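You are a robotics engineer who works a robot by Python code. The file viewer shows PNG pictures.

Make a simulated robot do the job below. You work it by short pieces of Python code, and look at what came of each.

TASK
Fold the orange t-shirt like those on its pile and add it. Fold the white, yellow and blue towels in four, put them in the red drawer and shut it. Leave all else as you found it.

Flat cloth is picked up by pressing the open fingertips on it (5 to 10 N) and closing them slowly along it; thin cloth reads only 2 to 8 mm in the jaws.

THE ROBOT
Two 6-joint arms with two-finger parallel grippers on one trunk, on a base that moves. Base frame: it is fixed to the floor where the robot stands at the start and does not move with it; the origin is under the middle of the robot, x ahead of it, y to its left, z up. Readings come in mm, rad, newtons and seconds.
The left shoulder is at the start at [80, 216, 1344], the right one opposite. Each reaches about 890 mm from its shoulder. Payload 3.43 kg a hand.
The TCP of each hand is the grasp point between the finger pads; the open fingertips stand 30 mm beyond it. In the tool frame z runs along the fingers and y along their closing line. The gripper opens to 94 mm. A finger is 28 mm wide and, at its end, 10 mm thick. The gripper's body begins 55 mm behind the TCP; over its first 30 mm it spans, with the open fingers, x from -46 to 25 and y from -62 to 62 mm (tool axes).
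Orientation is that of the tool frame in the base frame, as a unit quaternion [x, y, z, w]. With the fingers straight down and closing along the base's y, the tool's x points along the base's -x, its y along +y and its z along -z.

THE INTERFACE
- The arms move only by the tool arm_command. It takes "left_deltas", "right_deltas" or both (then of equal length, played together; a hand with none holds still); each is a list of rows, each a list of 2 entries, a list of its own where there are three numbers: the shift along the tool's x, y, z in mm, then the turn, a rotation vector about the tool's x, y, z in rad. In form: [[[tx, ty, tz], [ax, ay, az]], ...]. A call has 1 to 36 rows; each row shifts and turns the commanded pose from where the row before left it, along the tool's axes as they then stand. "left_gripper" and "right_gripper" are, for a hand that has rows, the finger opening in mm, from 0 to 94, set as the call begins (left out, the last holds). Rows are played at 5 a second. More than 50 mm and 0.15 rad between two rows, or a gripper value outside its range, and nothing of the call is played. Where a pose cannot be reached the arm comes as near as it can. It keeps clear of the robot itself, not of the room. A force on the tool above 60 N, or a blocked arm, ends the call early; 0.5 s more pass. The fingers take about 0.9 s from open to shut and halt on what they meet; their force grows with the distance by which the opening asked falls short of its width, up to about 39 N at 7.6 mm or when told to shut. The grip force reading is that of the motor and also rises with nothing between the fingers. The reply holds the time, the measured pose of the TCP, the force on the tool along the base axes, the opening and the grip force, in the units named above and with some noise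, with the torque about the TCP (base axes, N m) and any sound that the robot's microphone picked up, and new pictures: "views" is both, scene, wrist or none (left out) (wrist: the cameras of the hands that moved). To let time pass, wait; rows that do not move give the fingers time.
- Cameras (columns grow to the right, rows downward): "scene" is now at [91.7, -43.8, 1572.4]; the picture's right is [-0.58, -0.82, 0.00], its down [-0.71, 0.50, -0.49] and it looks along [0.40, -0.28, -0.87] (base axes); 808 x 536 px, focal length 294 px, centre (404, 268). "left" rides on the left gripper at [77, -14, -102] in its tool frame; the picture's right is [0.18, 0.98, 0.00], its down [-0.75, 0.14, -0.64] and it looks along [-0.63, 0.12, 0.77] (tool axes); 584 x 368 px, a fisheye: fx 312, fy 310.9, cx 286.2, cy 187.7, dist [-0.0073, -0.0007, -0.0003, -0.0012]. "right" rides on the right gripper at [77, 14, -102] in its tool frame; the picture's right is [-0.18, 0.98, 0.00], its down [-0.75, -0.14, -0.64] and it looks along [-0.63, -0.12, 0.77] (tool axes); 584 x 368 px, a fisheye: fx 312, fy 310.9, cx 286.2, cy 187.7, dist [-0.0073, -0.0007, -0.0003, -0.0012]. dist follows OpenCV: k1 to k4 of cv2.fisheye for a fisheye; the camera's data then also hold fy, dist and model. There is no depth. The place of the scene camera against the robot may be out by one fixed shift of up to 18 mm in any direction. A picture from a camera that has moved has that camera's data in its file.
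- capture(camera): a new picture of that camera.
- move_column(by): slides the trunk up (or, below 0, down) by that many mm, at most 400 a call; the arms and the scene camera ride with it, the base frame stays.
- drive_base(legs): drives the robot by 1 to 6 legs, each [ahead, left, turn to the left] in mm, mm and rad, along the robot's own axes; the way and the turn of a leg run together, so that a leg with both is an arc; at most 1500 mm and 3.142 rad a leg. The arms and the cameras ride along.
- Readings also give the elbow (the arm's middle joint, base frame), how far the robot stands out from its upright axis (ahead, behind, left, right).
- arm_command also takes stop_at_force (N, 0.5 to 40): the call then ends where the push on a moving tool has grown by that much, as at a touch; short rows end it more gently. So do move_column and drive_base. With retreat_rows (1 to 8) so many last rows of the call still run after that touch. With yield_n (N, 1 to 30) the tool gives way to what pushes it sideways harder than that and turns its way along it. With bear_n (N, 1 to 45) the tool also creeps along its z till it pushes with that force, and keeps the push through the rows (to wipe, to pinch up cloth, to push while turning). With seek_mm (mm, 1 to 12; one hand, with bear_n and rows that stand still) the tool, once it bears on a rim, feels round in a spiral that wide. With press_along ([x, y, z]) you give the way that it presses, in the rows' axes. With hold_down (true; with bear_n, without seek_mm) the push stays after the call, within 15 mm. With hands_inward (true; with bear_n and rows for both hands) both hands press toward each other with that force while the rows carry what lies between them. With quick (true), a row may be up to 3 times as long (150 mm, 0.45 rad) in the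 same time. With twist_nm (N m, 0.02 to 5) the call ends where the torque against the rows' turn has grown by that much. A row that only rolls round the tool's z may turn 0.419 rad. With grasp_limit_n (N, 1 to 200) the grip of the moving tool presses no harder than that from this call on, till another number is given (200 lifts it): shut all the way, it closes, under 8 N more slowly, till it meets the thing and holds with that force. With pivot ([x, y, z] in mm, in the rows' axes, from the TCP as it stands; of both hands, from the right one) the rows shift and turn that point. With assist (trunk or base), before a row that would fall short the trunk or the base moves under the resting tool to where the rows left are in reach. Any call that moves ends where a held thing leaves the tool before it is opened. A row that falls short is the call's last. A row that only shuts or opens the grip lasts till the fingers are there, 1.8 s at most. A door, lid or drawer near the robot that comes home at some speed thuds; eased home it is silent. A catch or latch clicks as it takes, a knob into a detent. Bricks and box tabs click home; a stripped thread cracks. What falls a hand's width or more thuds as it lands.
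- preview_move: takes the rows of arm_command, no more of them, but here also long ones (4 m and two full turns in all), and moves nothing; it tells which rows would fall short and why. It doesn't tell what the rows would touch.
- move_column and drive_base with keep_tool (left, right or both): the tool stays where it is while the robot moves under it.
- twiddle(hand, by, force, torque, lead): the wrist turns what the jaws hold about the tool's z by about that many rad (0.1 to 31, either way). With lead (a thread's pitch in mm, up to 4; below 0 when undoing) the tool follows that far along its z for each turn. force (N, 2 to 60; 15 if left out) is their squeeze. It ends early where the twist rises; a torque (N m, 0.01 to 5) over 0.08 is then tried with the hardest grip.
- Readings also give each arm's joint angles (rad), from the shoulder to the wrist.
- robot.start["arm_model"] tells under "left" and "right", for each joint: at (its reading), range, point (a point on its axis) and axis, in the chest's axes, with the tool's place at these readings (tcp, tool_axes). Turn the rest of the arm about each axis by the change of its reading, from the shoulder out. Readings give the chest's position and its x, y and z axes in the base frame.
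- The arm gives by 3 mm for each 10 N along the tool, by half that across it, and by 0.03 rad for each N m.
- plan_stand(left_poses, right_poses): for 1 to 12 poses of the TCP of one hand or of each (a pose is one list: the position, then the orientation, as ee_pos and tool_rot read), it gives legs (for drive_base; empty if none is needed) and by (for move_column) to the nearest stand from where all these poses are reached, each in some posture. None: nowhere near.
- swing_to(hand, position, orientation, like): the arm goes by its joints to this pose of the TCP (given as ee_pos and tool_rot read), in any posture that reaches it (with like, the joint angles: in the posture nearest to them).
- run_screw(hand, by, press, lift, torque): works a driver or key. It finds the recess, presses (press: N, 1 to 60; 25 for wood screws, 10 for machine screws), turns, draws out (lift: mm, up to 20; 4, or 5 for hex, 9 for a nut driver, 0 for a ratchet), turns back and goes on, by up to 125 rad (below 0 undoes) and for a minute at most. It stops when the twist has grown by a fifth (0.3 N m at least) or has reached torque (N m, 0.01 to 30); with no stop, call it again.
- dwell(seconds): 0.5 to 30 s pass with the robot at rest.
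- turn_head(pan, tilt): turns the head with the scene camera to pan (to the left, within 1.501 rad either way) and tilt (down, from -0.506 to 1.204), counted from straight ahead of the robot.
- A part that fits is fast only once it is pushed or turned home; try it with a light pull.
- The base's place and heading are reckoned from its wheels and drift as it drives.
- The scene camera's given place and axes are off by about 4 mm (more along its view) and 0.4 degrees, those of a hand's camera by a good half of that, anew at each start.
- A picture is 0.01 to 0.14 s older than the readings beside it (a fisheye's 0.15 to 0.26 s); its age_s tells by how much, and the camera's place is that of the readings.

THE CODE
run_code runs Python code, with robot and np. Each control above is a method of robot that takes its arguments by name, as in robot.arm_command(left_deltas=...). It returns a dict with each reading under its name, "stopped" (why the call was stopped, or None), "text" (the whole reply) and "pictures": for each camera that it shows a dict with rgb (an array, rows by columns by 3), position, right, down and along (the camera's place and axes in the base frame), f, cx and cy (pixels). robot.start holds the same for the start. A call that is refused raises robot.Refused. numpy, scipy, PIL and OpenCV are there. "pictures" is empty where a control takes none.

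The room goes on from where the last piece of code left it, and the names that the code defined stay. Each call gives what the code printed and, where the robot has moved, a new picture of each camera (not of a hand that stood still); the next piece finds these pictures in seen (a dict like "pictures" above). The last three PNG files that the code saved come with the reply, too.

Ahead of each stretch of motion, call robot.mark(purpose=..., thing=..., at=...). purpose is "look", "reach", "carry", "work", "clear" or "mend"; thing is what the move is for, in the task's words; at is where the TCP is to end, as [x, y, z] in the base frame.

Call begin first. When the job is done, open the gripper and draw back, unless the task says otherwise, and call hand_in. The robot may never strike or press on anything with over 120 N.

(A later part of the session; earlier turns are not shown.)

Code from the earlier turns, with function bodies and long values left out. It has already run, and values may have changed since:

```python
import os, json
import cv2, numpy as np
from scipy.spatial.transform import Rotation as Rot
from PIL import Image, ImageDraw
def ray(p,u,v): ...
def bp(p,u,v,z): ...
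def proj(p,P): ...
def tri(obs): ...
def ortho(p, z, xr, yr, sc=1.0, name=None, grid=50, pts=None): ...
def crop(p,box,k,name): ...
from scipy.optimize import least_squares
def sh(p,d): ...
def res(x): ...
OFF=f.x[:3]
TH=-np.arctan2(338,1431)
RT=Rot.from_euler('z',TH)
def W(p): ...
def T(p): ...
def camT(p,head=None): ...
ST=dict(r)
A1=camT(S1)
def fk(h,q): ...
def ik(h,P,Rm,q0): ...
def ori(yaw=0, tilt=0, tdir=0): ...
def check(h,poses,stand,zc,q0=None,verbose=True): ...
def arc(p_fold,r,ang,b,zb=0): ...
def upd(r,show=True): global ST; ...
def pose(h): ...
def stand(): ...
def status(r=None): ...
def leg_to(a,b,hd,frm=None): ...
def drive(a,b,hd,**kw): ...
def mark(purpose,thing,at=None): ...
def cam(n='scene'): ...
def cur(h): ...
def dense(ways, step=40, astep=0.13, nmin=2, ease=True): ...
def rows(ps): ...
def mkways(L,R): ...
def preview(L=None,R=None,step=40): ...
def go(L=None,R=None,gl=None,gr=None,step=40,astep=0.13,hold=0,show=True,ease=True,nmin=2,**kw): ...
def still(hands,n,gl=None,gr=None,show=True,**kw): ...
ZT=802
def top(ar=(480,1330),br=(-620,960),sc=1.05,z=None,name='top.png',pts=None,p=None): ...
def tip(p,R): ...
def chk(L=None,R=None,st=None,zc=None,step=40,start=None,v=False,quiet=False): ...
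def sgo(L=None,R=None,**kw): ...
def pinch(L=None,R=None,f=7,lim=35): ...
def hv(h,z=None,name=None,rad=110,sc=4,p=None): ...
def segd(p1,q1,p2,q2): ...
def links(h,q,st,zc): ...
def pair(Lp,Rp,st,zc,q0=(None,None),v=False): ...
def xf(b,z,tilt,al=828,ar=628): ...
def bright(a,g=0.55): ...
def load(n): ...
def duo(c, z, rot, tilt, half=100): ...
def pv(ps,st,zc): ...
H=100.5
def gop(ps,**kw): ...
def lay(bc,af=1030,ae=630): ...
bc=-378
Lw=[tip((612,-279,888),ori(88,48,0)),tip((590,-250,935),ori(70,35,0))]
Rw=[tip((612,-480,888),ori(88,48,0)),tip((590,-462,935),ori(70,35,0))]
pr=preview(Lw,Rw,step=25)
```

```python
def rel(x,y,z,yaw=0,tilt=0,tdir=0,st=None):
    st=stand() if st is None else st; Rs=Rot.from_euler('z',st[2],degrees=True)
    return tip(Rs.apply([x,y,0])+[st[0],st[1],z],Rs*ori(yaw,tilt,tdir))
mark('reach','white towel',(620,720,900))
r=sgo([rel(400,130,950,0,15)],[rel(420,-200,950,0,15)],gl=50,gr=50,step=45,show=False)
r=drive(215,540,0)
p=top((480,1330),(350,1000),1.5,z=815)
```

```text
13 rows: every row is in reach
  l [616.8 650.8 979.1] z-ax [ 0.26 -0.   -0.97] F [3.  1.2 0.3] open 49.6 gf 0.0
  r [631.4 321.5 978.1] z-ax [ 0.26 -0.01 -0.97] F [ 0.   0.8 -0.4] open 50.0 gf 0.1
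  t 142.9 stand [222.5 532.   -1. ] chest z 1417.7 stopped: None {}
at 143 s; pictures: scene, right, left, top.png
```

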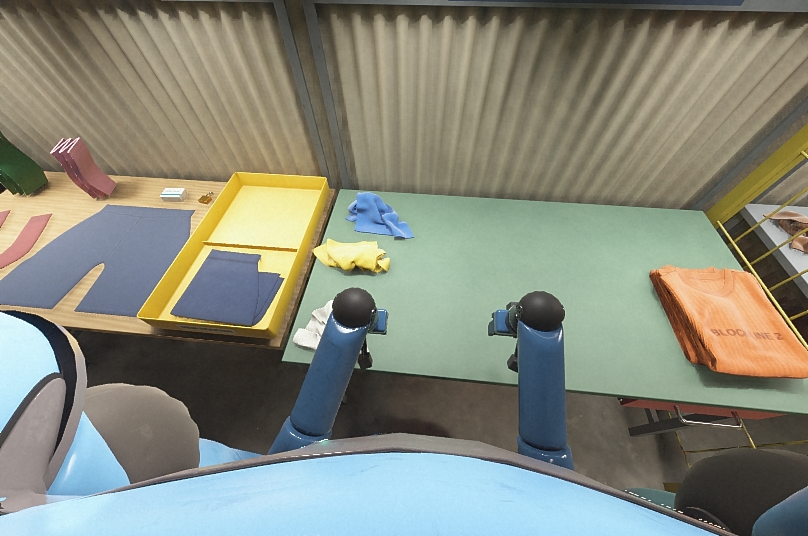

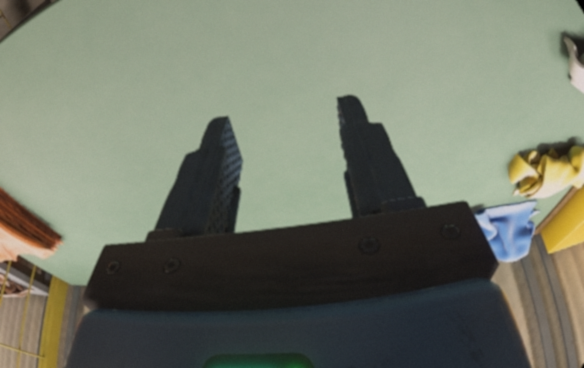

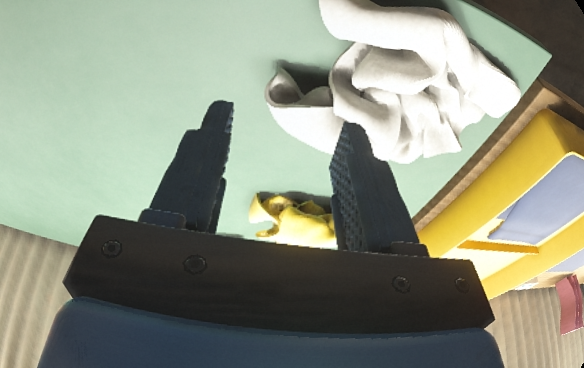

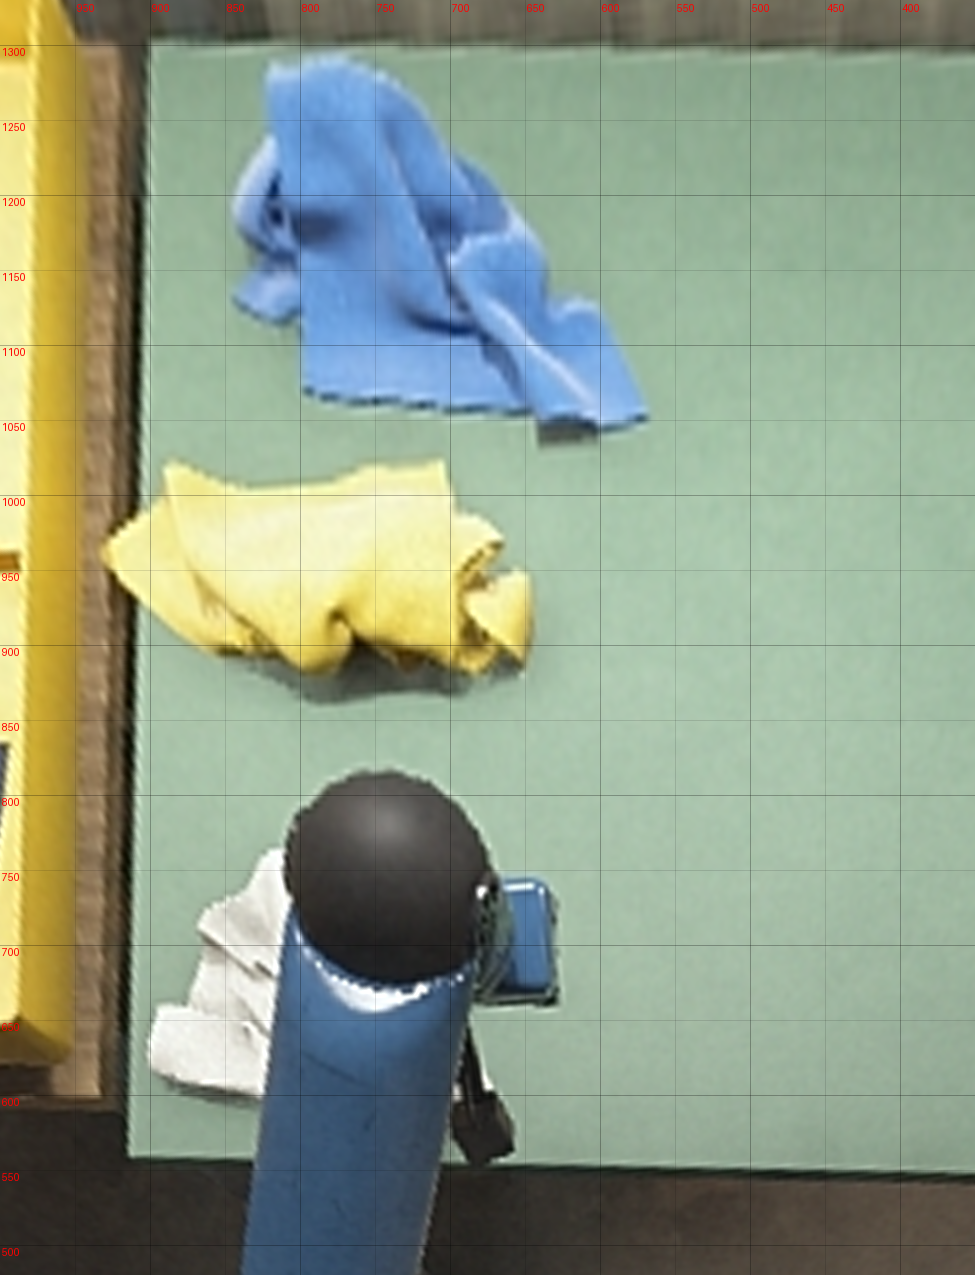

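```python
T0=np.zeros(3)
def W(p): return RT.apply(np.asarray(p,float))+T0
def T(p): return RT.inv().apply(np.asarray(p,float)-T0)
def Tv(v): return RT.inv().apply(np.asarray(v,float))
def camT(p,head=None):
    q=dict(p); pos=np.array(p['position'],float)
    if p.get('model')!='fisheye':
        pos=pos+Rot.from_euler('z',ST['robot x, y, heading'][2] if head is None else head).apply(OFF)
    q['position']=T(pos)
    for k in('right','down','along'): q[k]=Tv(p[k])
    return q
def status(r=None):
    for h in('left','right'):
        p,R=pose(h); print(' ',h[0],p,'tip',p+30*R.as_matrix()[:,2],'z-ax',np.array2string(R.as_matrix()[:,2],precision=2),'F',Tv(ST[h+'_contact_force']),'open',ST[h+'_opening'],'gf',ST[h+'_gripper_force'])
    print('  t',ST['time'],'stand',stand(),'chest z',ST['chest position'][2],'stopped:',ST['stopped'])
def edgepts(p):
    img=p['rgb'].astype(np.float32); g=(img[...,1]-np.maximum(img[...,0],img[...,2]))/(img.sum(2)/3+10); g=np.where(img[...,1]>90,g,0).astype(np.float32)
    out=[]; ts=np.arange(-50,50,1.)
    for ax,val,sg,rng in((0,528,-1,np.arange(-520,900,25)),(0,1288,1,np.arange(-520,560,25)),(1,920,1,np.arange(560,1260,25)),(1,-562,-1,np.arange(560,1260,25))):
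        for s_ in rng:
            P=np.zeros((len(ts),3));P[:,2]=ZT;P[:,ax]=val+sg*ts;P[:,1-ax]=s_
            uv=proj(p,P).astype(np.float32)
            if uv.min()<2 or uv[:,0].max()>805 or uv[:,1].max()>533: continue
            v=cv2.remap(g,uv[None,:,0],uv[None,:,1],cv2.INTER_LINEAR)[0]; m=v>0.06
            if m[:8].all() and not m[-8:].any():
                i=np.argmin(m)
                if not m[i+6:].any(): out.append((ax,val,P[i-1]))
    return out
def reg(apply=True):
    global TH,RT,T0
    p=cam(); E=edgepts(p); c=np.array([800,stand()[1],0])
    def f(x): return np.array([(Rot.from_euler('z',x[2]).apply(P-c)+c+[x[0],x[1],0])[ax]-val for ax,val,P in E])
    o=least_squares(f,[0,0,0],loss='soft_l1',f_scale=2); x=o.x
    print('reg',len(E),'shift',x[:2],'deg %.2f'%np.degrees(x[2]),'resid',{(ax,val):round(float(np.median([o.fun[i] for i,e in enumerate(E) if e[:2]==(ax,val)])),1) for ax,val in set(e[:2] for e in E)})
    if apply:
        wc=W(c); TH=TH-x[2]; RT=Rot.from_euler('z',TH); T0=wc-RT.apply(c+[x[0],x[1],0])
reg(); status()
p=top((480,1330),(350,1000),1.3,z=815)
pl=cam('left'); crop(pl,(250,0,540,180),5,'a.png')
crop(A1,(210,185,310,255),12,'b.png')
```

```text
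reg 112 shift [-28.3   4.6] deg 1.05 resid {(1, -562): -21.7, (1, 920): 1.7, (0, 528): -1.6, (0, 1288): 1.6}
  l [586.4 652.  979.1] tip [594.2 652.1 950.1] z-ax [ 0.26  0.   -0.97] F [3.  1.3 0.3] open 49.6 gf 0.0
  r [607.  323.  978.1] tip [614.8 323.  949.1] z-ax [ 0.26 -0.   -0.97] F [-0.   0.8 -0.4] open 50.0 gf 0.1
  t 142.9 stand [194.3 526.    0. ] chest z 1417.7 stopped: None
at 143 s; pictures: top.png, a.png, b.png
```

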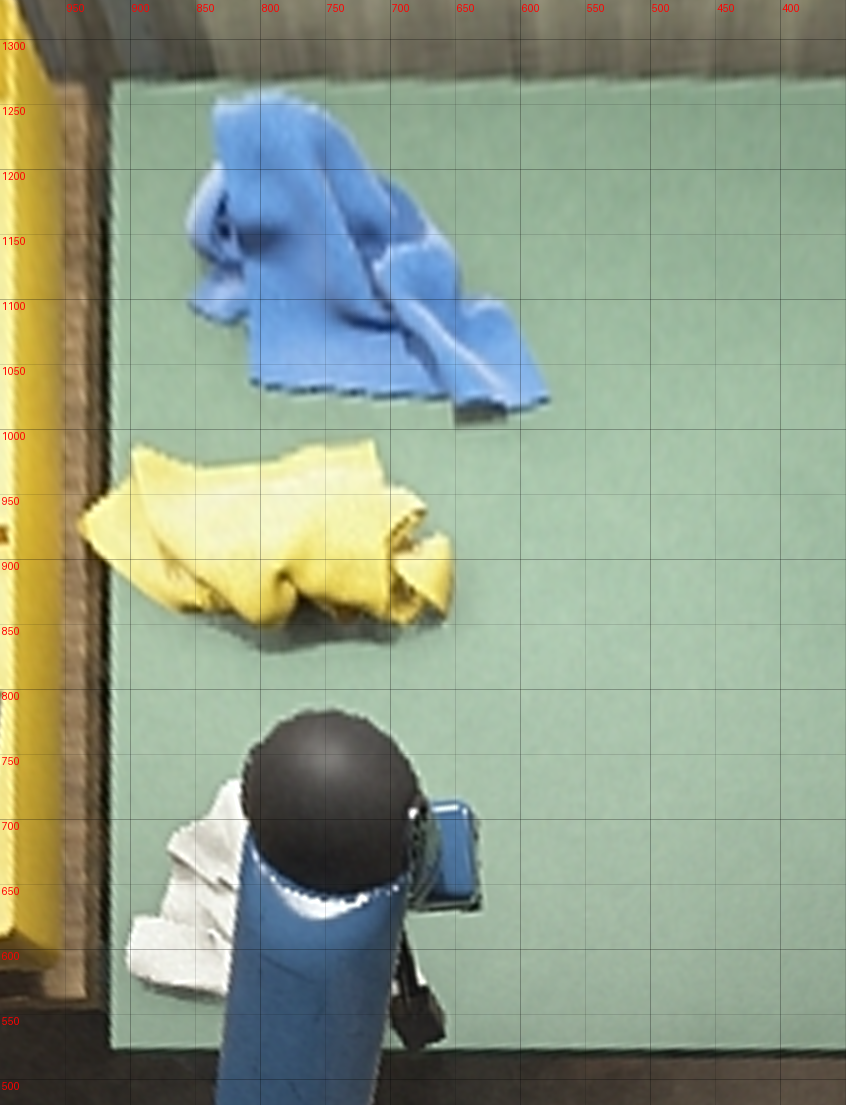

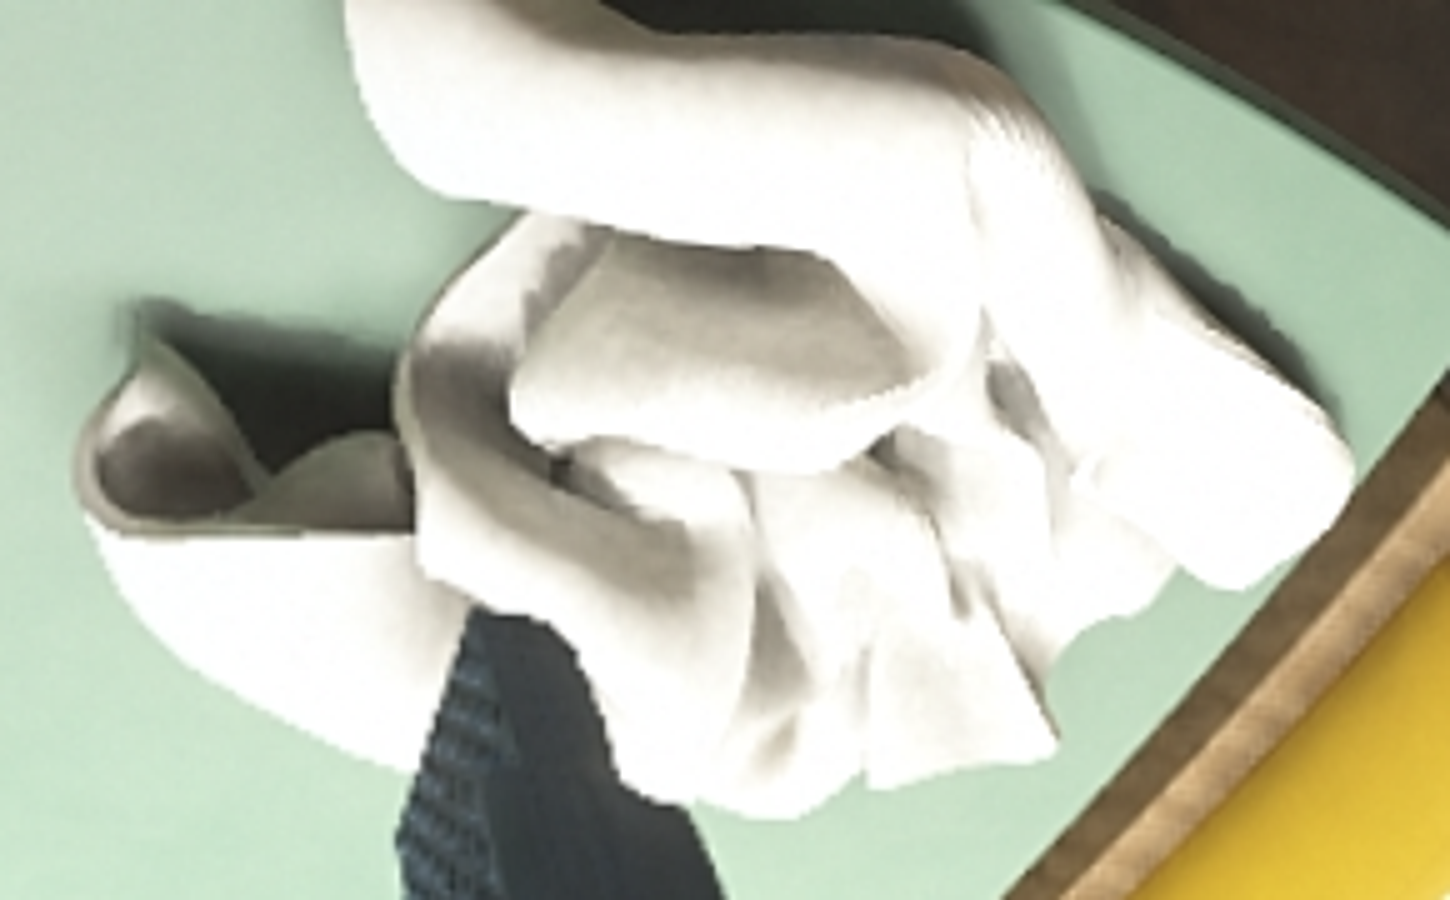

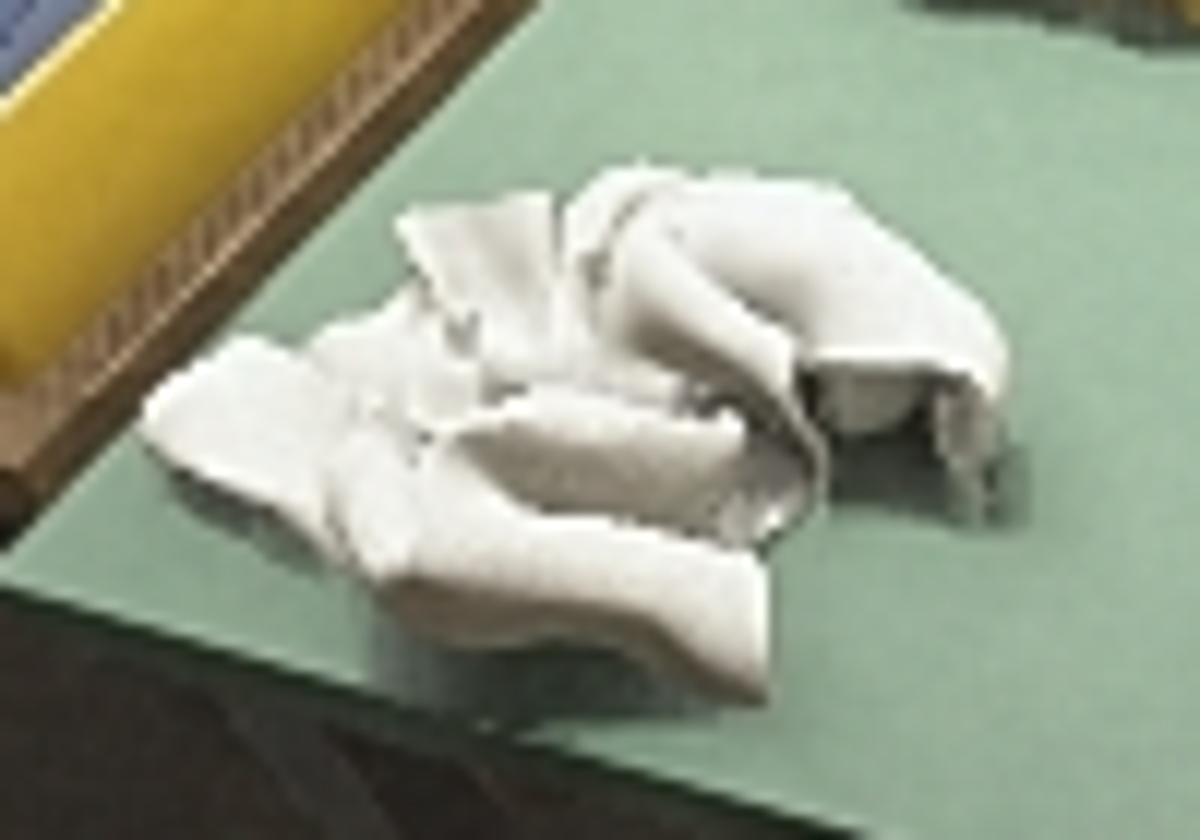

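```python
def camavg(n,k=4):
    ps=[cam(n) for _ in range(k)]; p=ps[0]; p['rgb']=np.mean([q['rgb'] for q in ps],0).round().astype(np.uint8); return p
def zoom(p,box,k,name,gam=1.0,pts=None,grid=10):
    a=p['rgb'].astype(float)/255; a=(255*a**gam).astype(np.uint8)
    I=Image.fromarray(a).crop(box).resize((int((box[2]-box[0])*k),int((box[3]-box[1])*k)),Image.BICUBIC); d=ImageDraw.Draw(I,'RGBA')
    if grid:
        for u in range(-(-box[0]//grid)*grid,box[2],grid):
            x=(u+.5-box[0])*k; d.line([(x,0),(x,8)],fill=(255,0,0,255)); 
            if u%(2*grid)==0: d.text((x+2,8),str(u),fill=(255,0,0,255)); d.line([(x,0),(x,I.height)],fill=(255,0,0,35))
        for v in range(-(-box[1]//grid)*grid,box[3],grid):
            y=(v+.5-box[1])*k; d.line([(0,y),(8,y)],fill=(255,0,0,255))
            if v%(2*grid)==0: d.text((10,y),str(v),fill=(255,0,0,255)); d.line([(0,y),(I.width,y)],fill=(255,0,0,35))
    for P in (pts if pts is not None else []):
        u,v=proj(p,P); x=(u+.5-box[0])*k;y=(v+.5-box[1])*k; d.ellipse([x-5,y-5,x+5,y+5],outline=(255,0,255,255),width=2)
    I.save(name)
pl=camavg('left');pr_=camavg('right')
zoom(pl,(250,0,400,160),6,'a.png',2.2)
zoom(pr_,(500,0,584,210),5,'b.png',1.0)
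fs=sorted(f for f in os.listdir('pics') if f.endswith('right.png')); 
for f in fs:
    q=load(f[:-4]); P=T(q['position'])
    if P[1]>380: print(f,P)
```

```text
102_right.png [524.6 511.5 937.3]
104_right.png [524.6 511.5 937.3]
110_right.png [ 523.4  533.3 1004.6]
at 143 s; pictures: a.png, b.png
```

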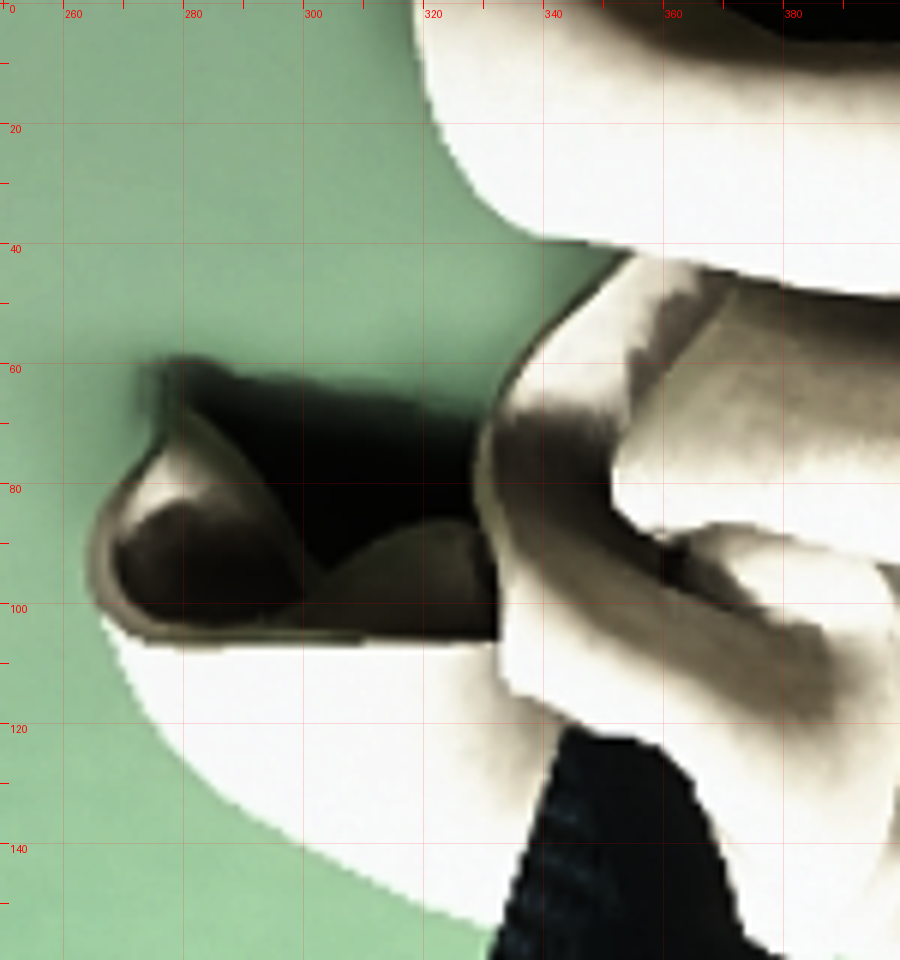

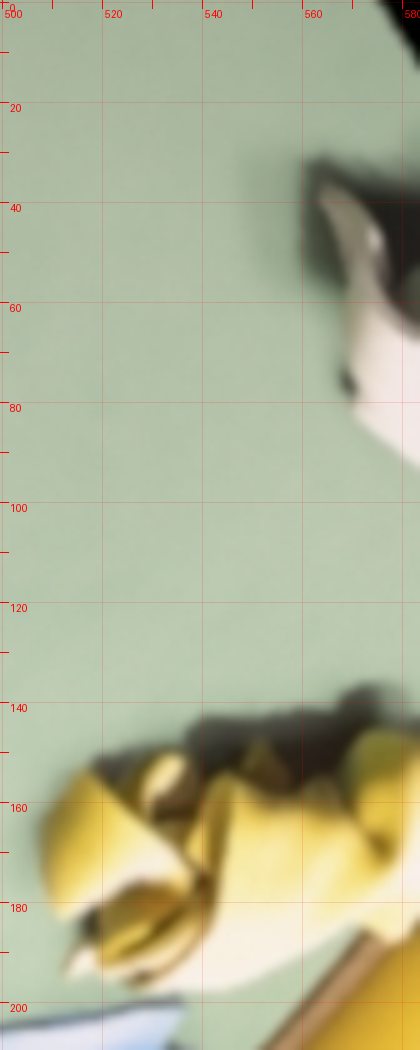

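```python
X,e=tri([(pl,278,67),(pr_,563,36)]);print('tip',X,e)
print('on table',bp(pl,278,67,804),bp(pr_,563,36,804))
for z in(815,830,845,860): print(z,'edge right',bp(pl,265,93,z),'top',bp(pl,285,106,z),bp(pl,330,106,z),'wall back',bp(pl,280,128,z))
q=camT(load('110_right')); zoom(q,(480,60,584,220),7,'a.png',1.0)
print(q['position'])
```

```text
tip [646.  647.4 805.5] [1.7879875489816568, 1.787987548981766]
on table [649.1 647.6 804. ] [644.8 648.  804. ]
815 edge right [674.7 639.9 815. ] top [687.  661.9 815. ] [676.3 705.7 815. ] wall back [718.7 662.3 815. ]
830 edge right [663.  639.7 830. ] top [674.6 660.4 830. ] [664.5 701.4 830. ] wall back [704.3 660.7 830. ]
845 edge right [651.3 639.5 845. ] top [662.1 658.8 845. ] [652.7 697.2 845. ] wall back [689.9 659.2 845. ]
860 edge right [639.6 639.4 860. ] top [649.7 657.3 860. ] [641. 693. 860.] wall back [675.5 657.6 860. ]
[ 523.4  533.3 1004.6]
at 143 s; pictures: a.png
```

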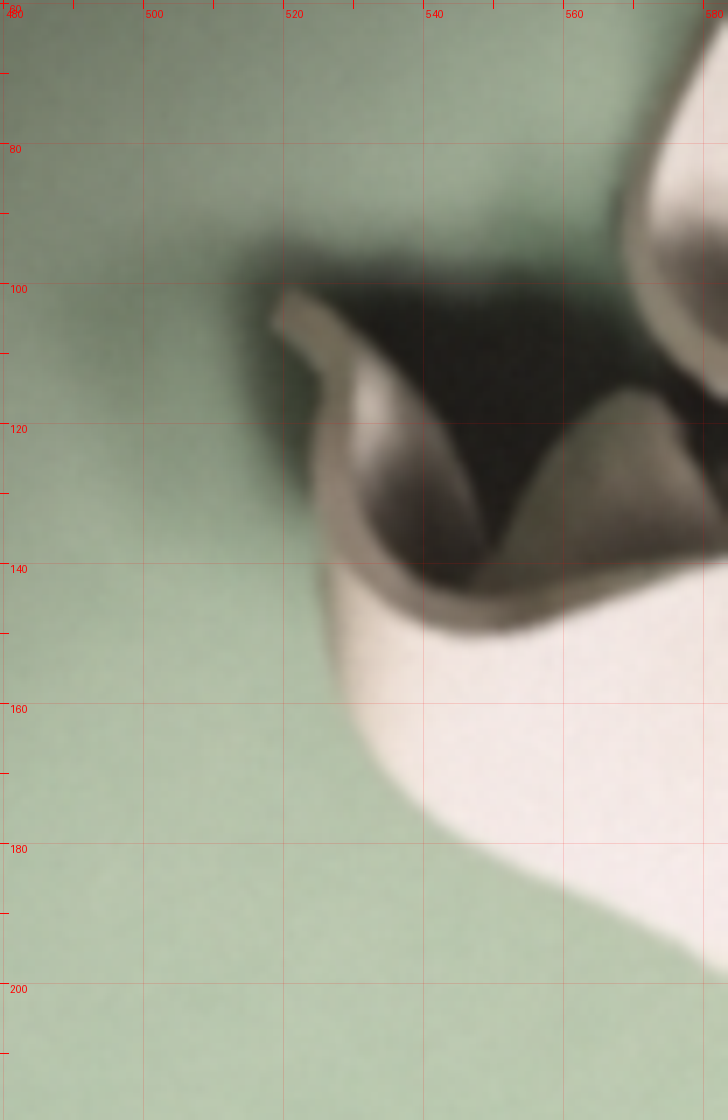

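```python
Rg=ori(5,48,5)
mark('reach','white towel',(655,650,838))
r=sgo([tip((615,645,870),ori(3,40,3)),tip((632,646,836),Rg)],gl=44,step=30)
pl=cam('left'); zoom(pl,(160,0,440,220),4,'a.png',2.0,pts=[(646,648,804),(676,652,818)])
```

```text
6 rows: every row is in reach
  l [610.1 643.8 855.8] tip [632.3 645.7 835.7] z-ax [ 0.74  0.06 -0.67] F [2.7 2.3 1.7] open 43.6 gf 0.1
  r [606.9 323.8 978.4] tip [614.6 323.8 949.4] z-ax [ 0.26 -0.   -0.97] F [-0.1  0.9 -0.2] open 50.0 gf 0.2
  t 144.4 stand [194.3 526.1   0. ] chest z 1417.7 stopped: None
  rows 6 err {'l': array([ 0.3, -0.2, -0.3])}
   ["left joints allow a turn about the tool's z of: [3.84, -2.094]"]
at 144 s; pictures: scene, left, a.png
```

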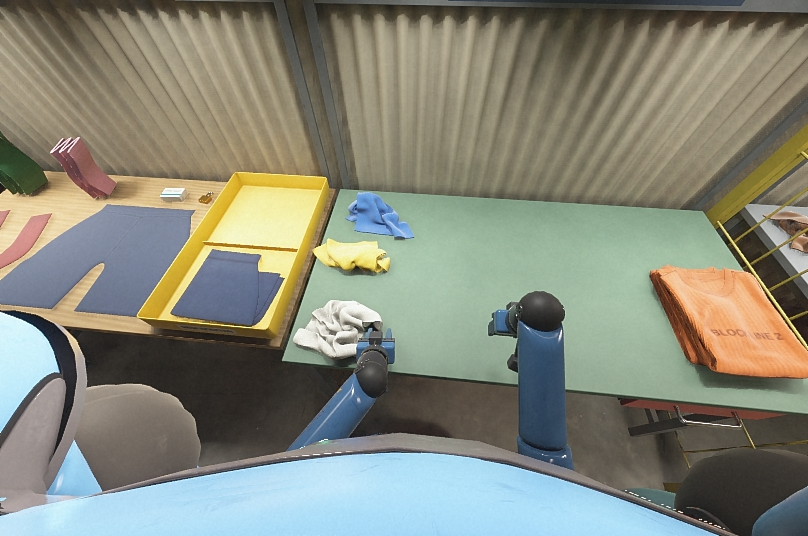

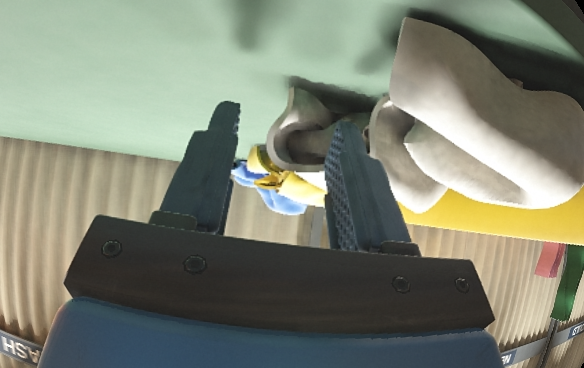

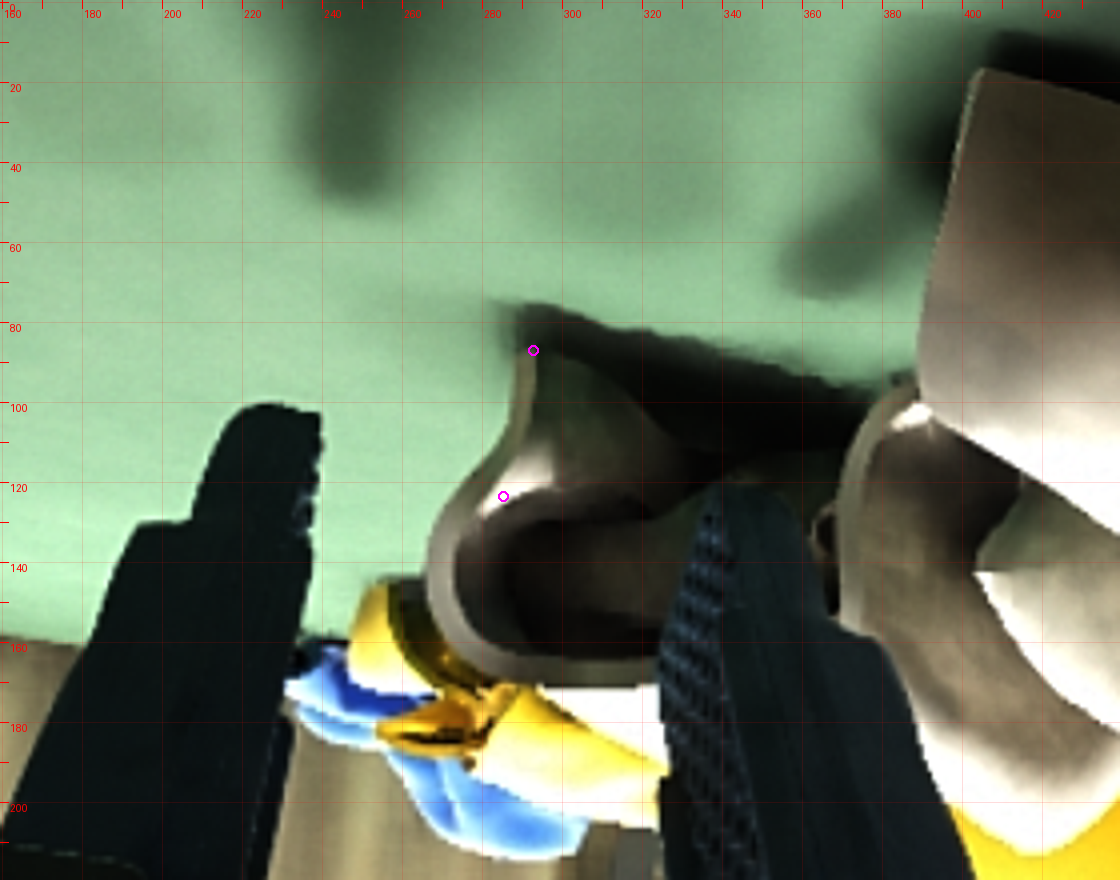

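```python
r=sgo([tip((655,649,820),Rg),tip((679,652,815),Rg)],step=14,show=False)
r=still(['left'],1,gl=0,grasp_limit_n=200)
if ST['left_opening']>1:
    Lw=[tip((670,640,900),ori(-10,50,0)),tip((700,590,1100),ori(-55,60,0)),tip((760,500,1340),ori(-90,70,0))]
    chk(Lw)
    mark('work','white towel',Lw[-1][0])
    r=sgo(Lw,step=35)
```

```text
5 rows: every row is in reach
  l [656.  651.  835.6] tip [678.2 652.9 815.5] z-ax [ 0.74  0.06 -0.67] F [1.2 0.4 2.1] open 0.0 gf 30.5
  r [606.7 323.7 978.4] tip [614.5 323.7 949.4] z-ax [ 0.26 -0.   -0.97] F [-0.1  0.9 -0.2] open 50.0 gf 0.0
  t 147.1 stand [194.3 526.1   0. ] chest z 1417.7 stopped: None
   ["left joints allow a turn about the tool's z of: [3.665, -2.094]"]
at 147 s; pictures: scene, left
```

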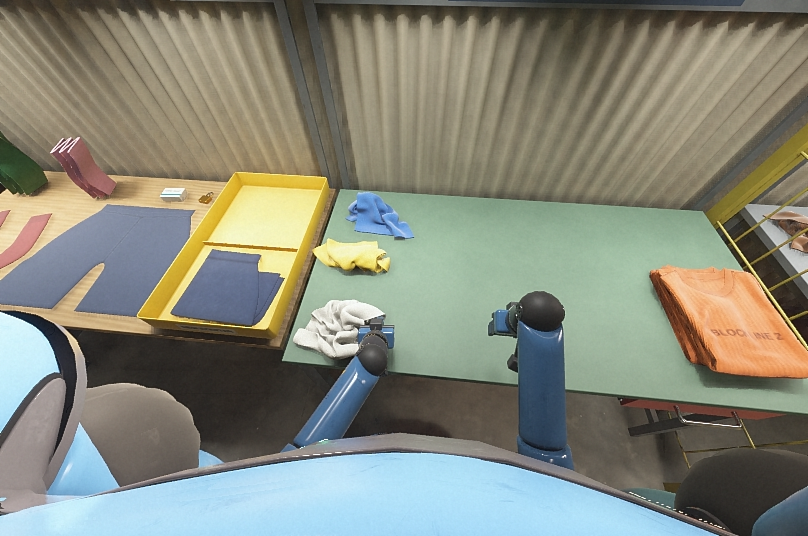

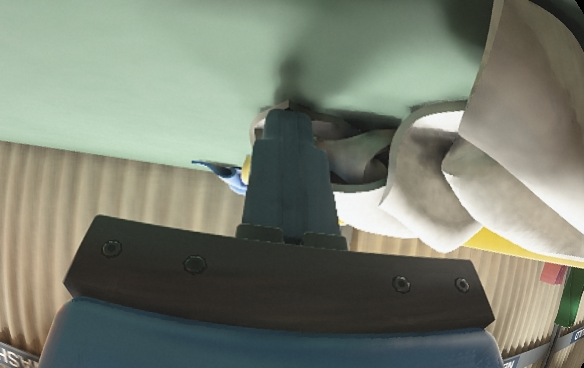

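```python
Lw=[tip((675,640,900),ori(-10,50,0)),tip((720,590,1100),ori(-55,60,0)),tip((780,520,1340),ori(-90,70,0))]
chk(Lw)
mark('work','white towel',Lw[-1][0])
r=sgo(Lw,step=35)
```

```text
l maxerr 0 bad [] / 16 qmin [-0.66 -0.31  1.67 -0.62 -1.66 -1.37] qmax [-0.42  0.56  2.34 -0.44 -0.73  0.8 ] elbow zmin 1054
17 rows: every row is in reach
  l [ 750.6  518.2 1350.5] tip [ 778.8  518.2 1340.2] z-ax [ 0.94  0.   -0.34] F [ 1.6 -0.4  1.2] open 0.0 gf 30.6
  r [606.8 323.7 978.3] tip [614.6 323.7 949.3] z-ax [ 0.26 -0.   -0.97] F [-0.1  1.2 -0.2] open 50.0 gf 0.0
  t 151.0 stand [194.3 526.1   0. ] chest z 1417.7 stopped: None
  rows 17 err {'l': array([-1.2, -1.8,  0.2])}
   ["left joints allow a turn about the tool's z of: [1.571, -4.363]"]
at 151 s; pictures: scene, left
```

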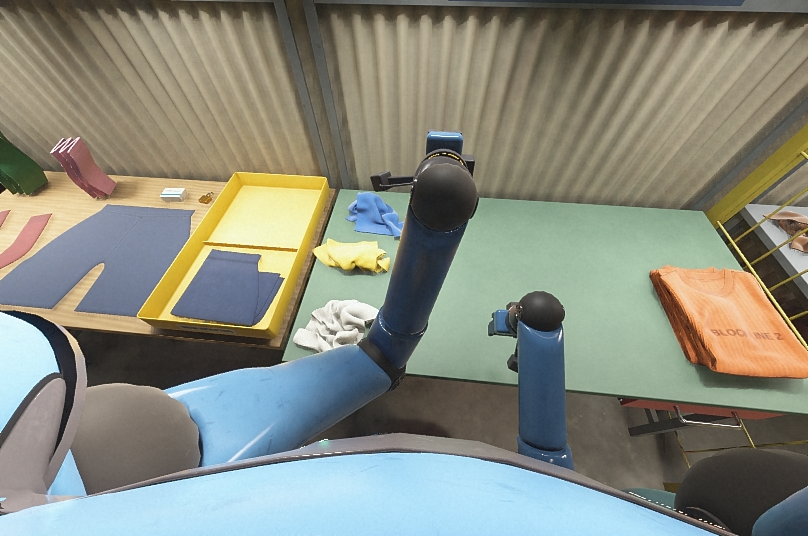

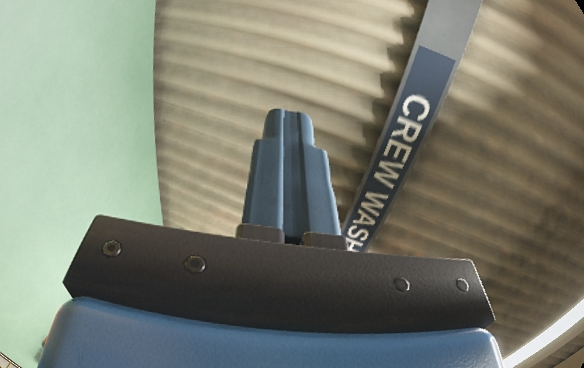

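```python
fs=sorted(f for f in os.listdir('pics') if f.endswith('left.png')); print(fs[-8:])
for f in fs[-8:]:
    q=load(f[:-4]); print(f,T(q['position']))
q=camT(load([f for f in fs if abs(T(load(f[:-4])['position'])[2]-847)<6][-1][:-4]))
zoom(q,(220,60,420,220),6,'a.png',1.0,pts=[(646,648,804),(678,653,815)])
p=cam(); zoom(p,(280,280,400,370),10,'b.png',1.5)
```

```text
['164_left.png', '165_left.png', '166_left.png', '167_left.png', '174_left.png', '175_left.png', '179_left.png', '182_left.png']
164_left.png [ 485.7  637.2 1057.7]
165_left.png [ 485.7  637.2 1057.7]
166_left.png [ 485.7  637.2 1057.7]
167_left.png [ 485.7  637.2 1057.7]
174_left.png [484.6 618.8 867.5]
175_left.png [484.6 618.8 867.5]
179_left.png [530.6 626.  847.5]
182_left.png [ 649.9  595.3 1372.4]
at 151 s; pictures: a.png, b.png
```

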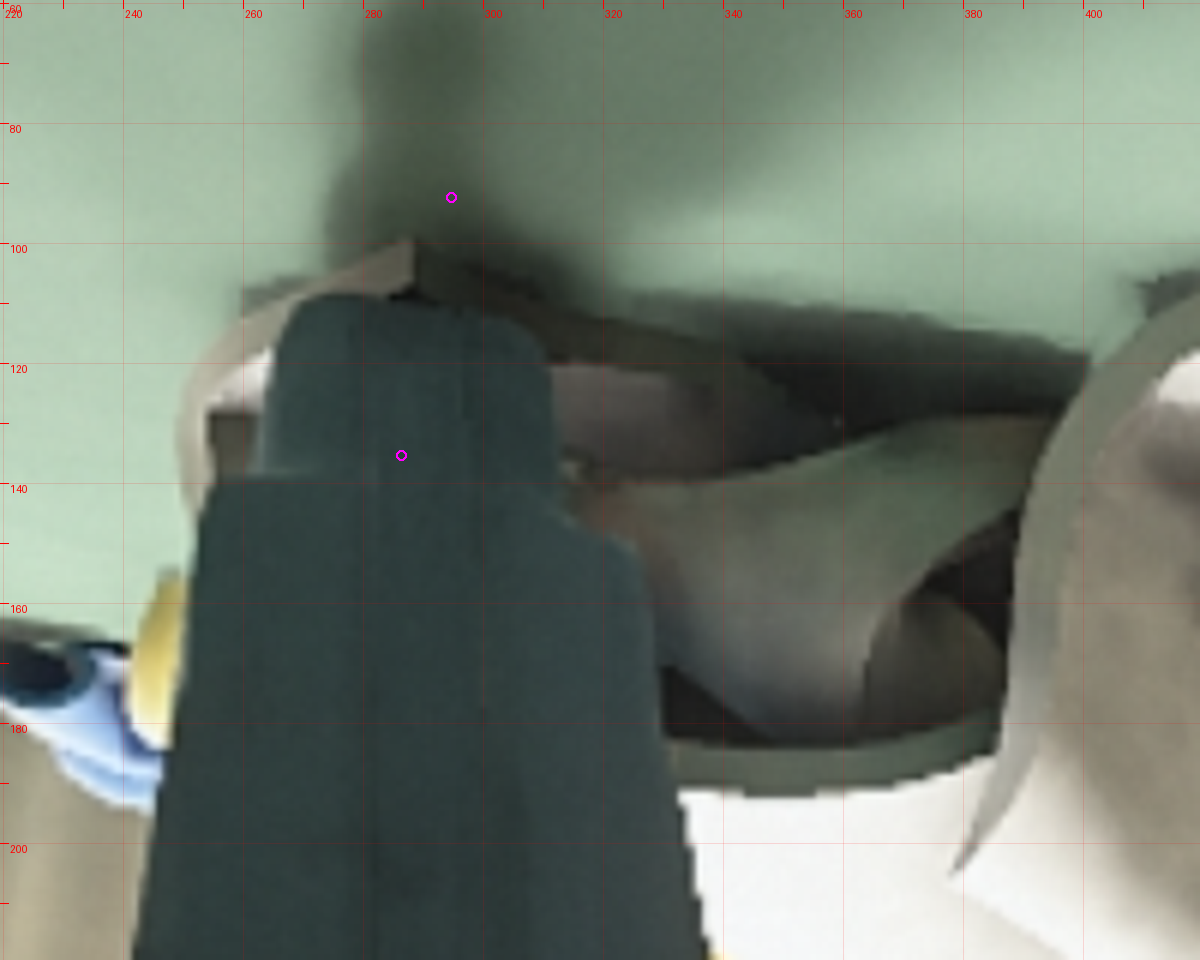

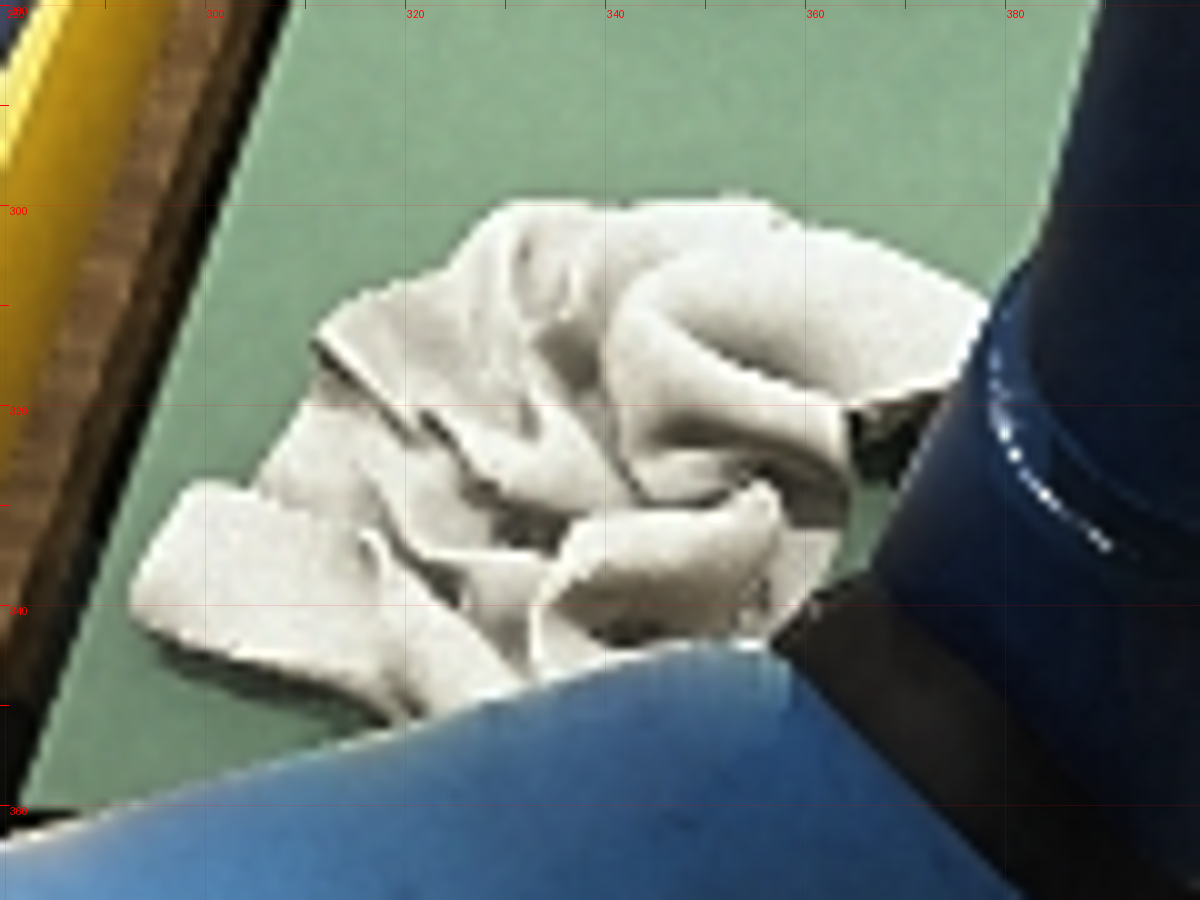

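```python
mark('mend','white towel',(670,650,900))
Lw=[tip((720,600,1050),ori(-40,40,0)),tip((670,648,885),ori(0,3,0))]
r=sgo(Lw,gl=64,step=48,astep=0.14)
pl=hv('left',ZT+6,rad=150,sc=3); zoom(pl,(150,0,584,260),3,'a.png',2.0)
```

```text
17 rows: every row is in reach
  l [670.4 648.7 914.1] tip [672.1 648.7 884.1] z-ax [ 0.05 -0.   -1.  ] F [ 2.8 -0.8 -0.4] open 63.6 gf 0.1
  r [606.9 323.8 978.3] tip [614.6 323.8 949.3] z-ax [ 0.26 -0.   -0.97] F [-0.3  1.1  0.2] open 50.0 gf 0.1
  t 154.3 stand [194.3 526.1   0. ] chest z 1417.7 stopped: None
  rows 15 err {'l': array([ 2. ,  0.7, -0.9])}
   ["left joints allow a turn about the tool's z of: [3.142, -2.618]"]
at 154 s; pictures: scene, left, left.png, a.png
```

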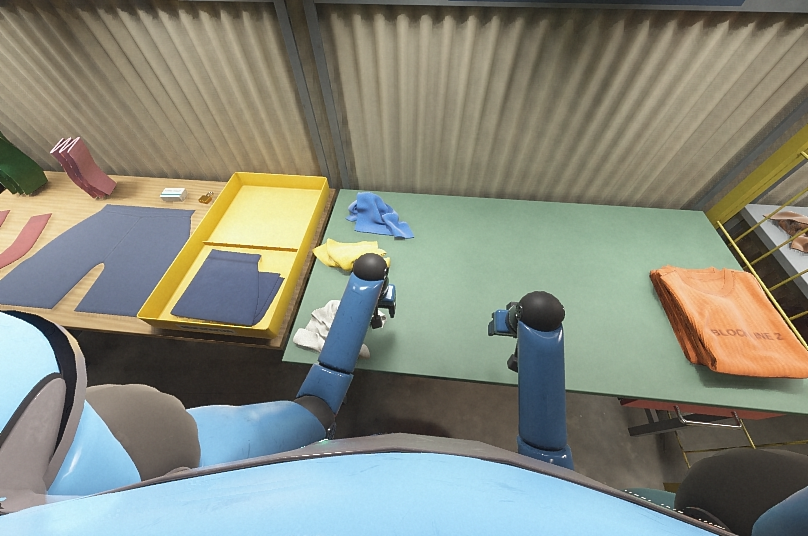

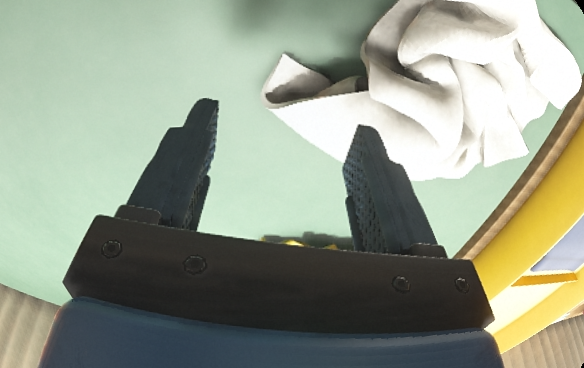

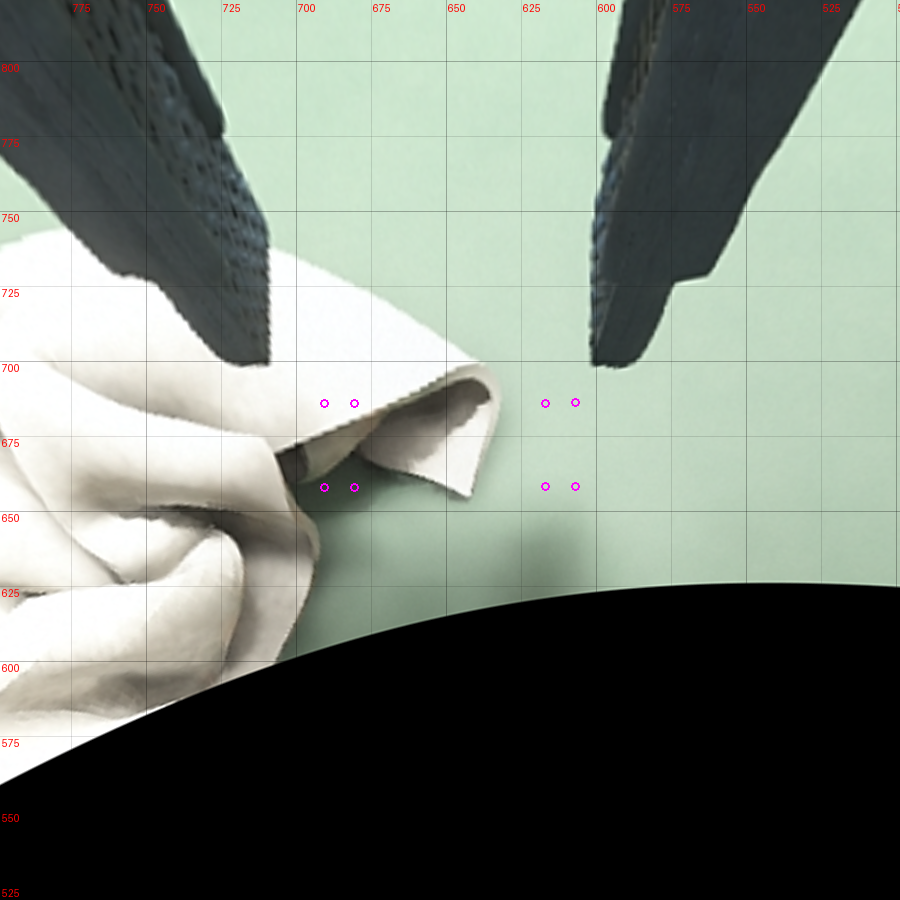

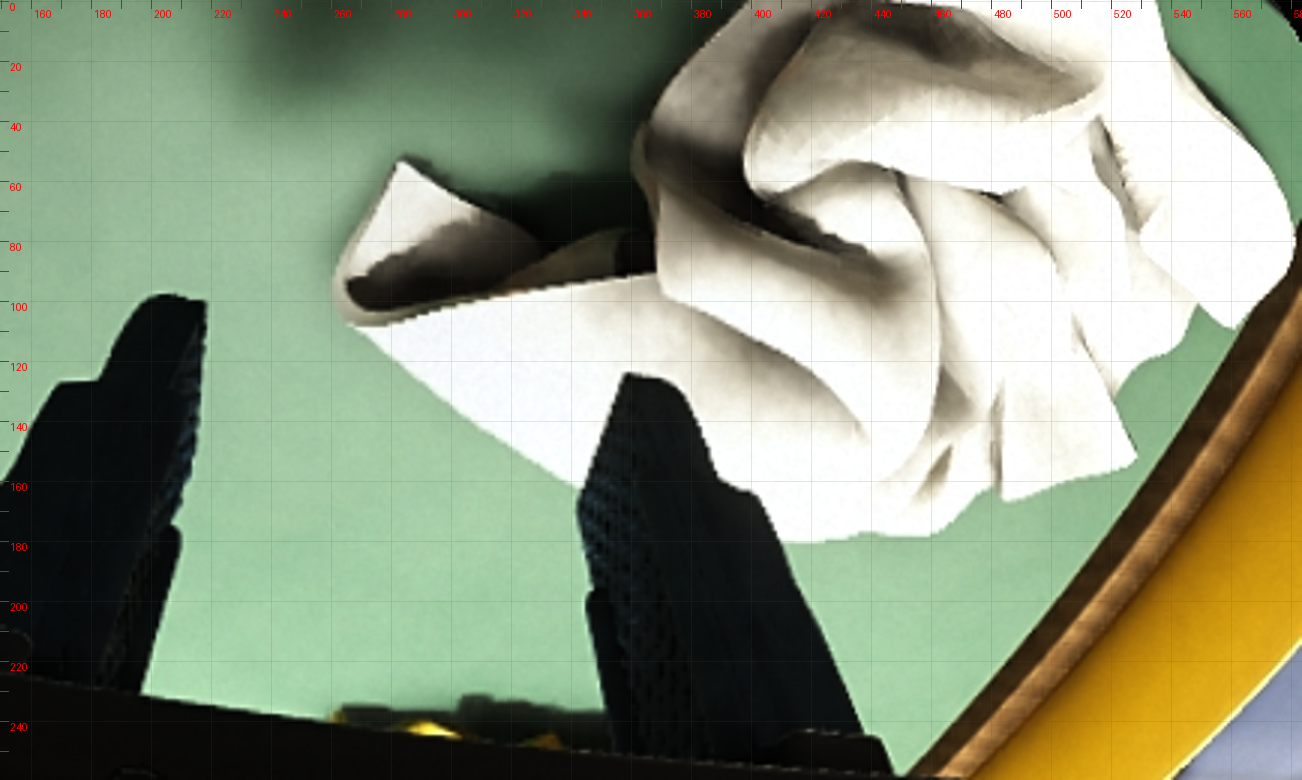

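```python
mark('reach','white towel',(680,652,836))
r=go([tip((680,652,840),ori(25))],gl=56,show=False,step=30)
r=pinch([tip((680,652,810),ori(25))],f=6,lim=30)
if ST['left_opening']>1.5:
    mark('work','white towel',(760,560,1340))
    r=sgo([tip((685,640,900),ori(15,10,0))],step=30)
```

```text
l [680.4 651.1 839.8] tip [680.6 651.2 809.8] z-ax [ 0.01  0.   -1.  ] F [ 2.3 -1.8  6.2] open 5.0 gf 32.3
  r [606.3 323.4 978.5] tip [614.  323.4 949.5] z-ax [ 0.26 -0.   -0.97] F [-0.2  1.   0.1] open 50.0 gf 0.0
  t 160.5 stand [194.3 526.1   0. ] chest z 1417.7 stopped: None
   ["left joints allow a turn about the tool's z of: [3.665, -2.269]"]
  pressed at {'left': 841.9}
5 rows: every row is in reach
  l [679.5 641.6 927.1] tip [684.4 641.6 897.5] z-ax [ 0.16  0.   -0.99] F [ 2.2 -1.  -1.2] open 4.8 gf 31.7
  r [606.6 323.7 978.6] tip [614.4 323.7 949.6] z-ax [ 0.26 -0.   -0.97] F [-0.   1.3  0.3] open 50.0 gf 0.0
  t 161.9 stand [194.3 526.1   0. ] chest z 1417.7 stopped: None
  rows 5 err {'l': array([-0.3,  1.6, -2.4])}
   ["left joints allow a turn about the tool's z of: [3.491, -2.443]"]
at 162 s; pictures: scene, left
```

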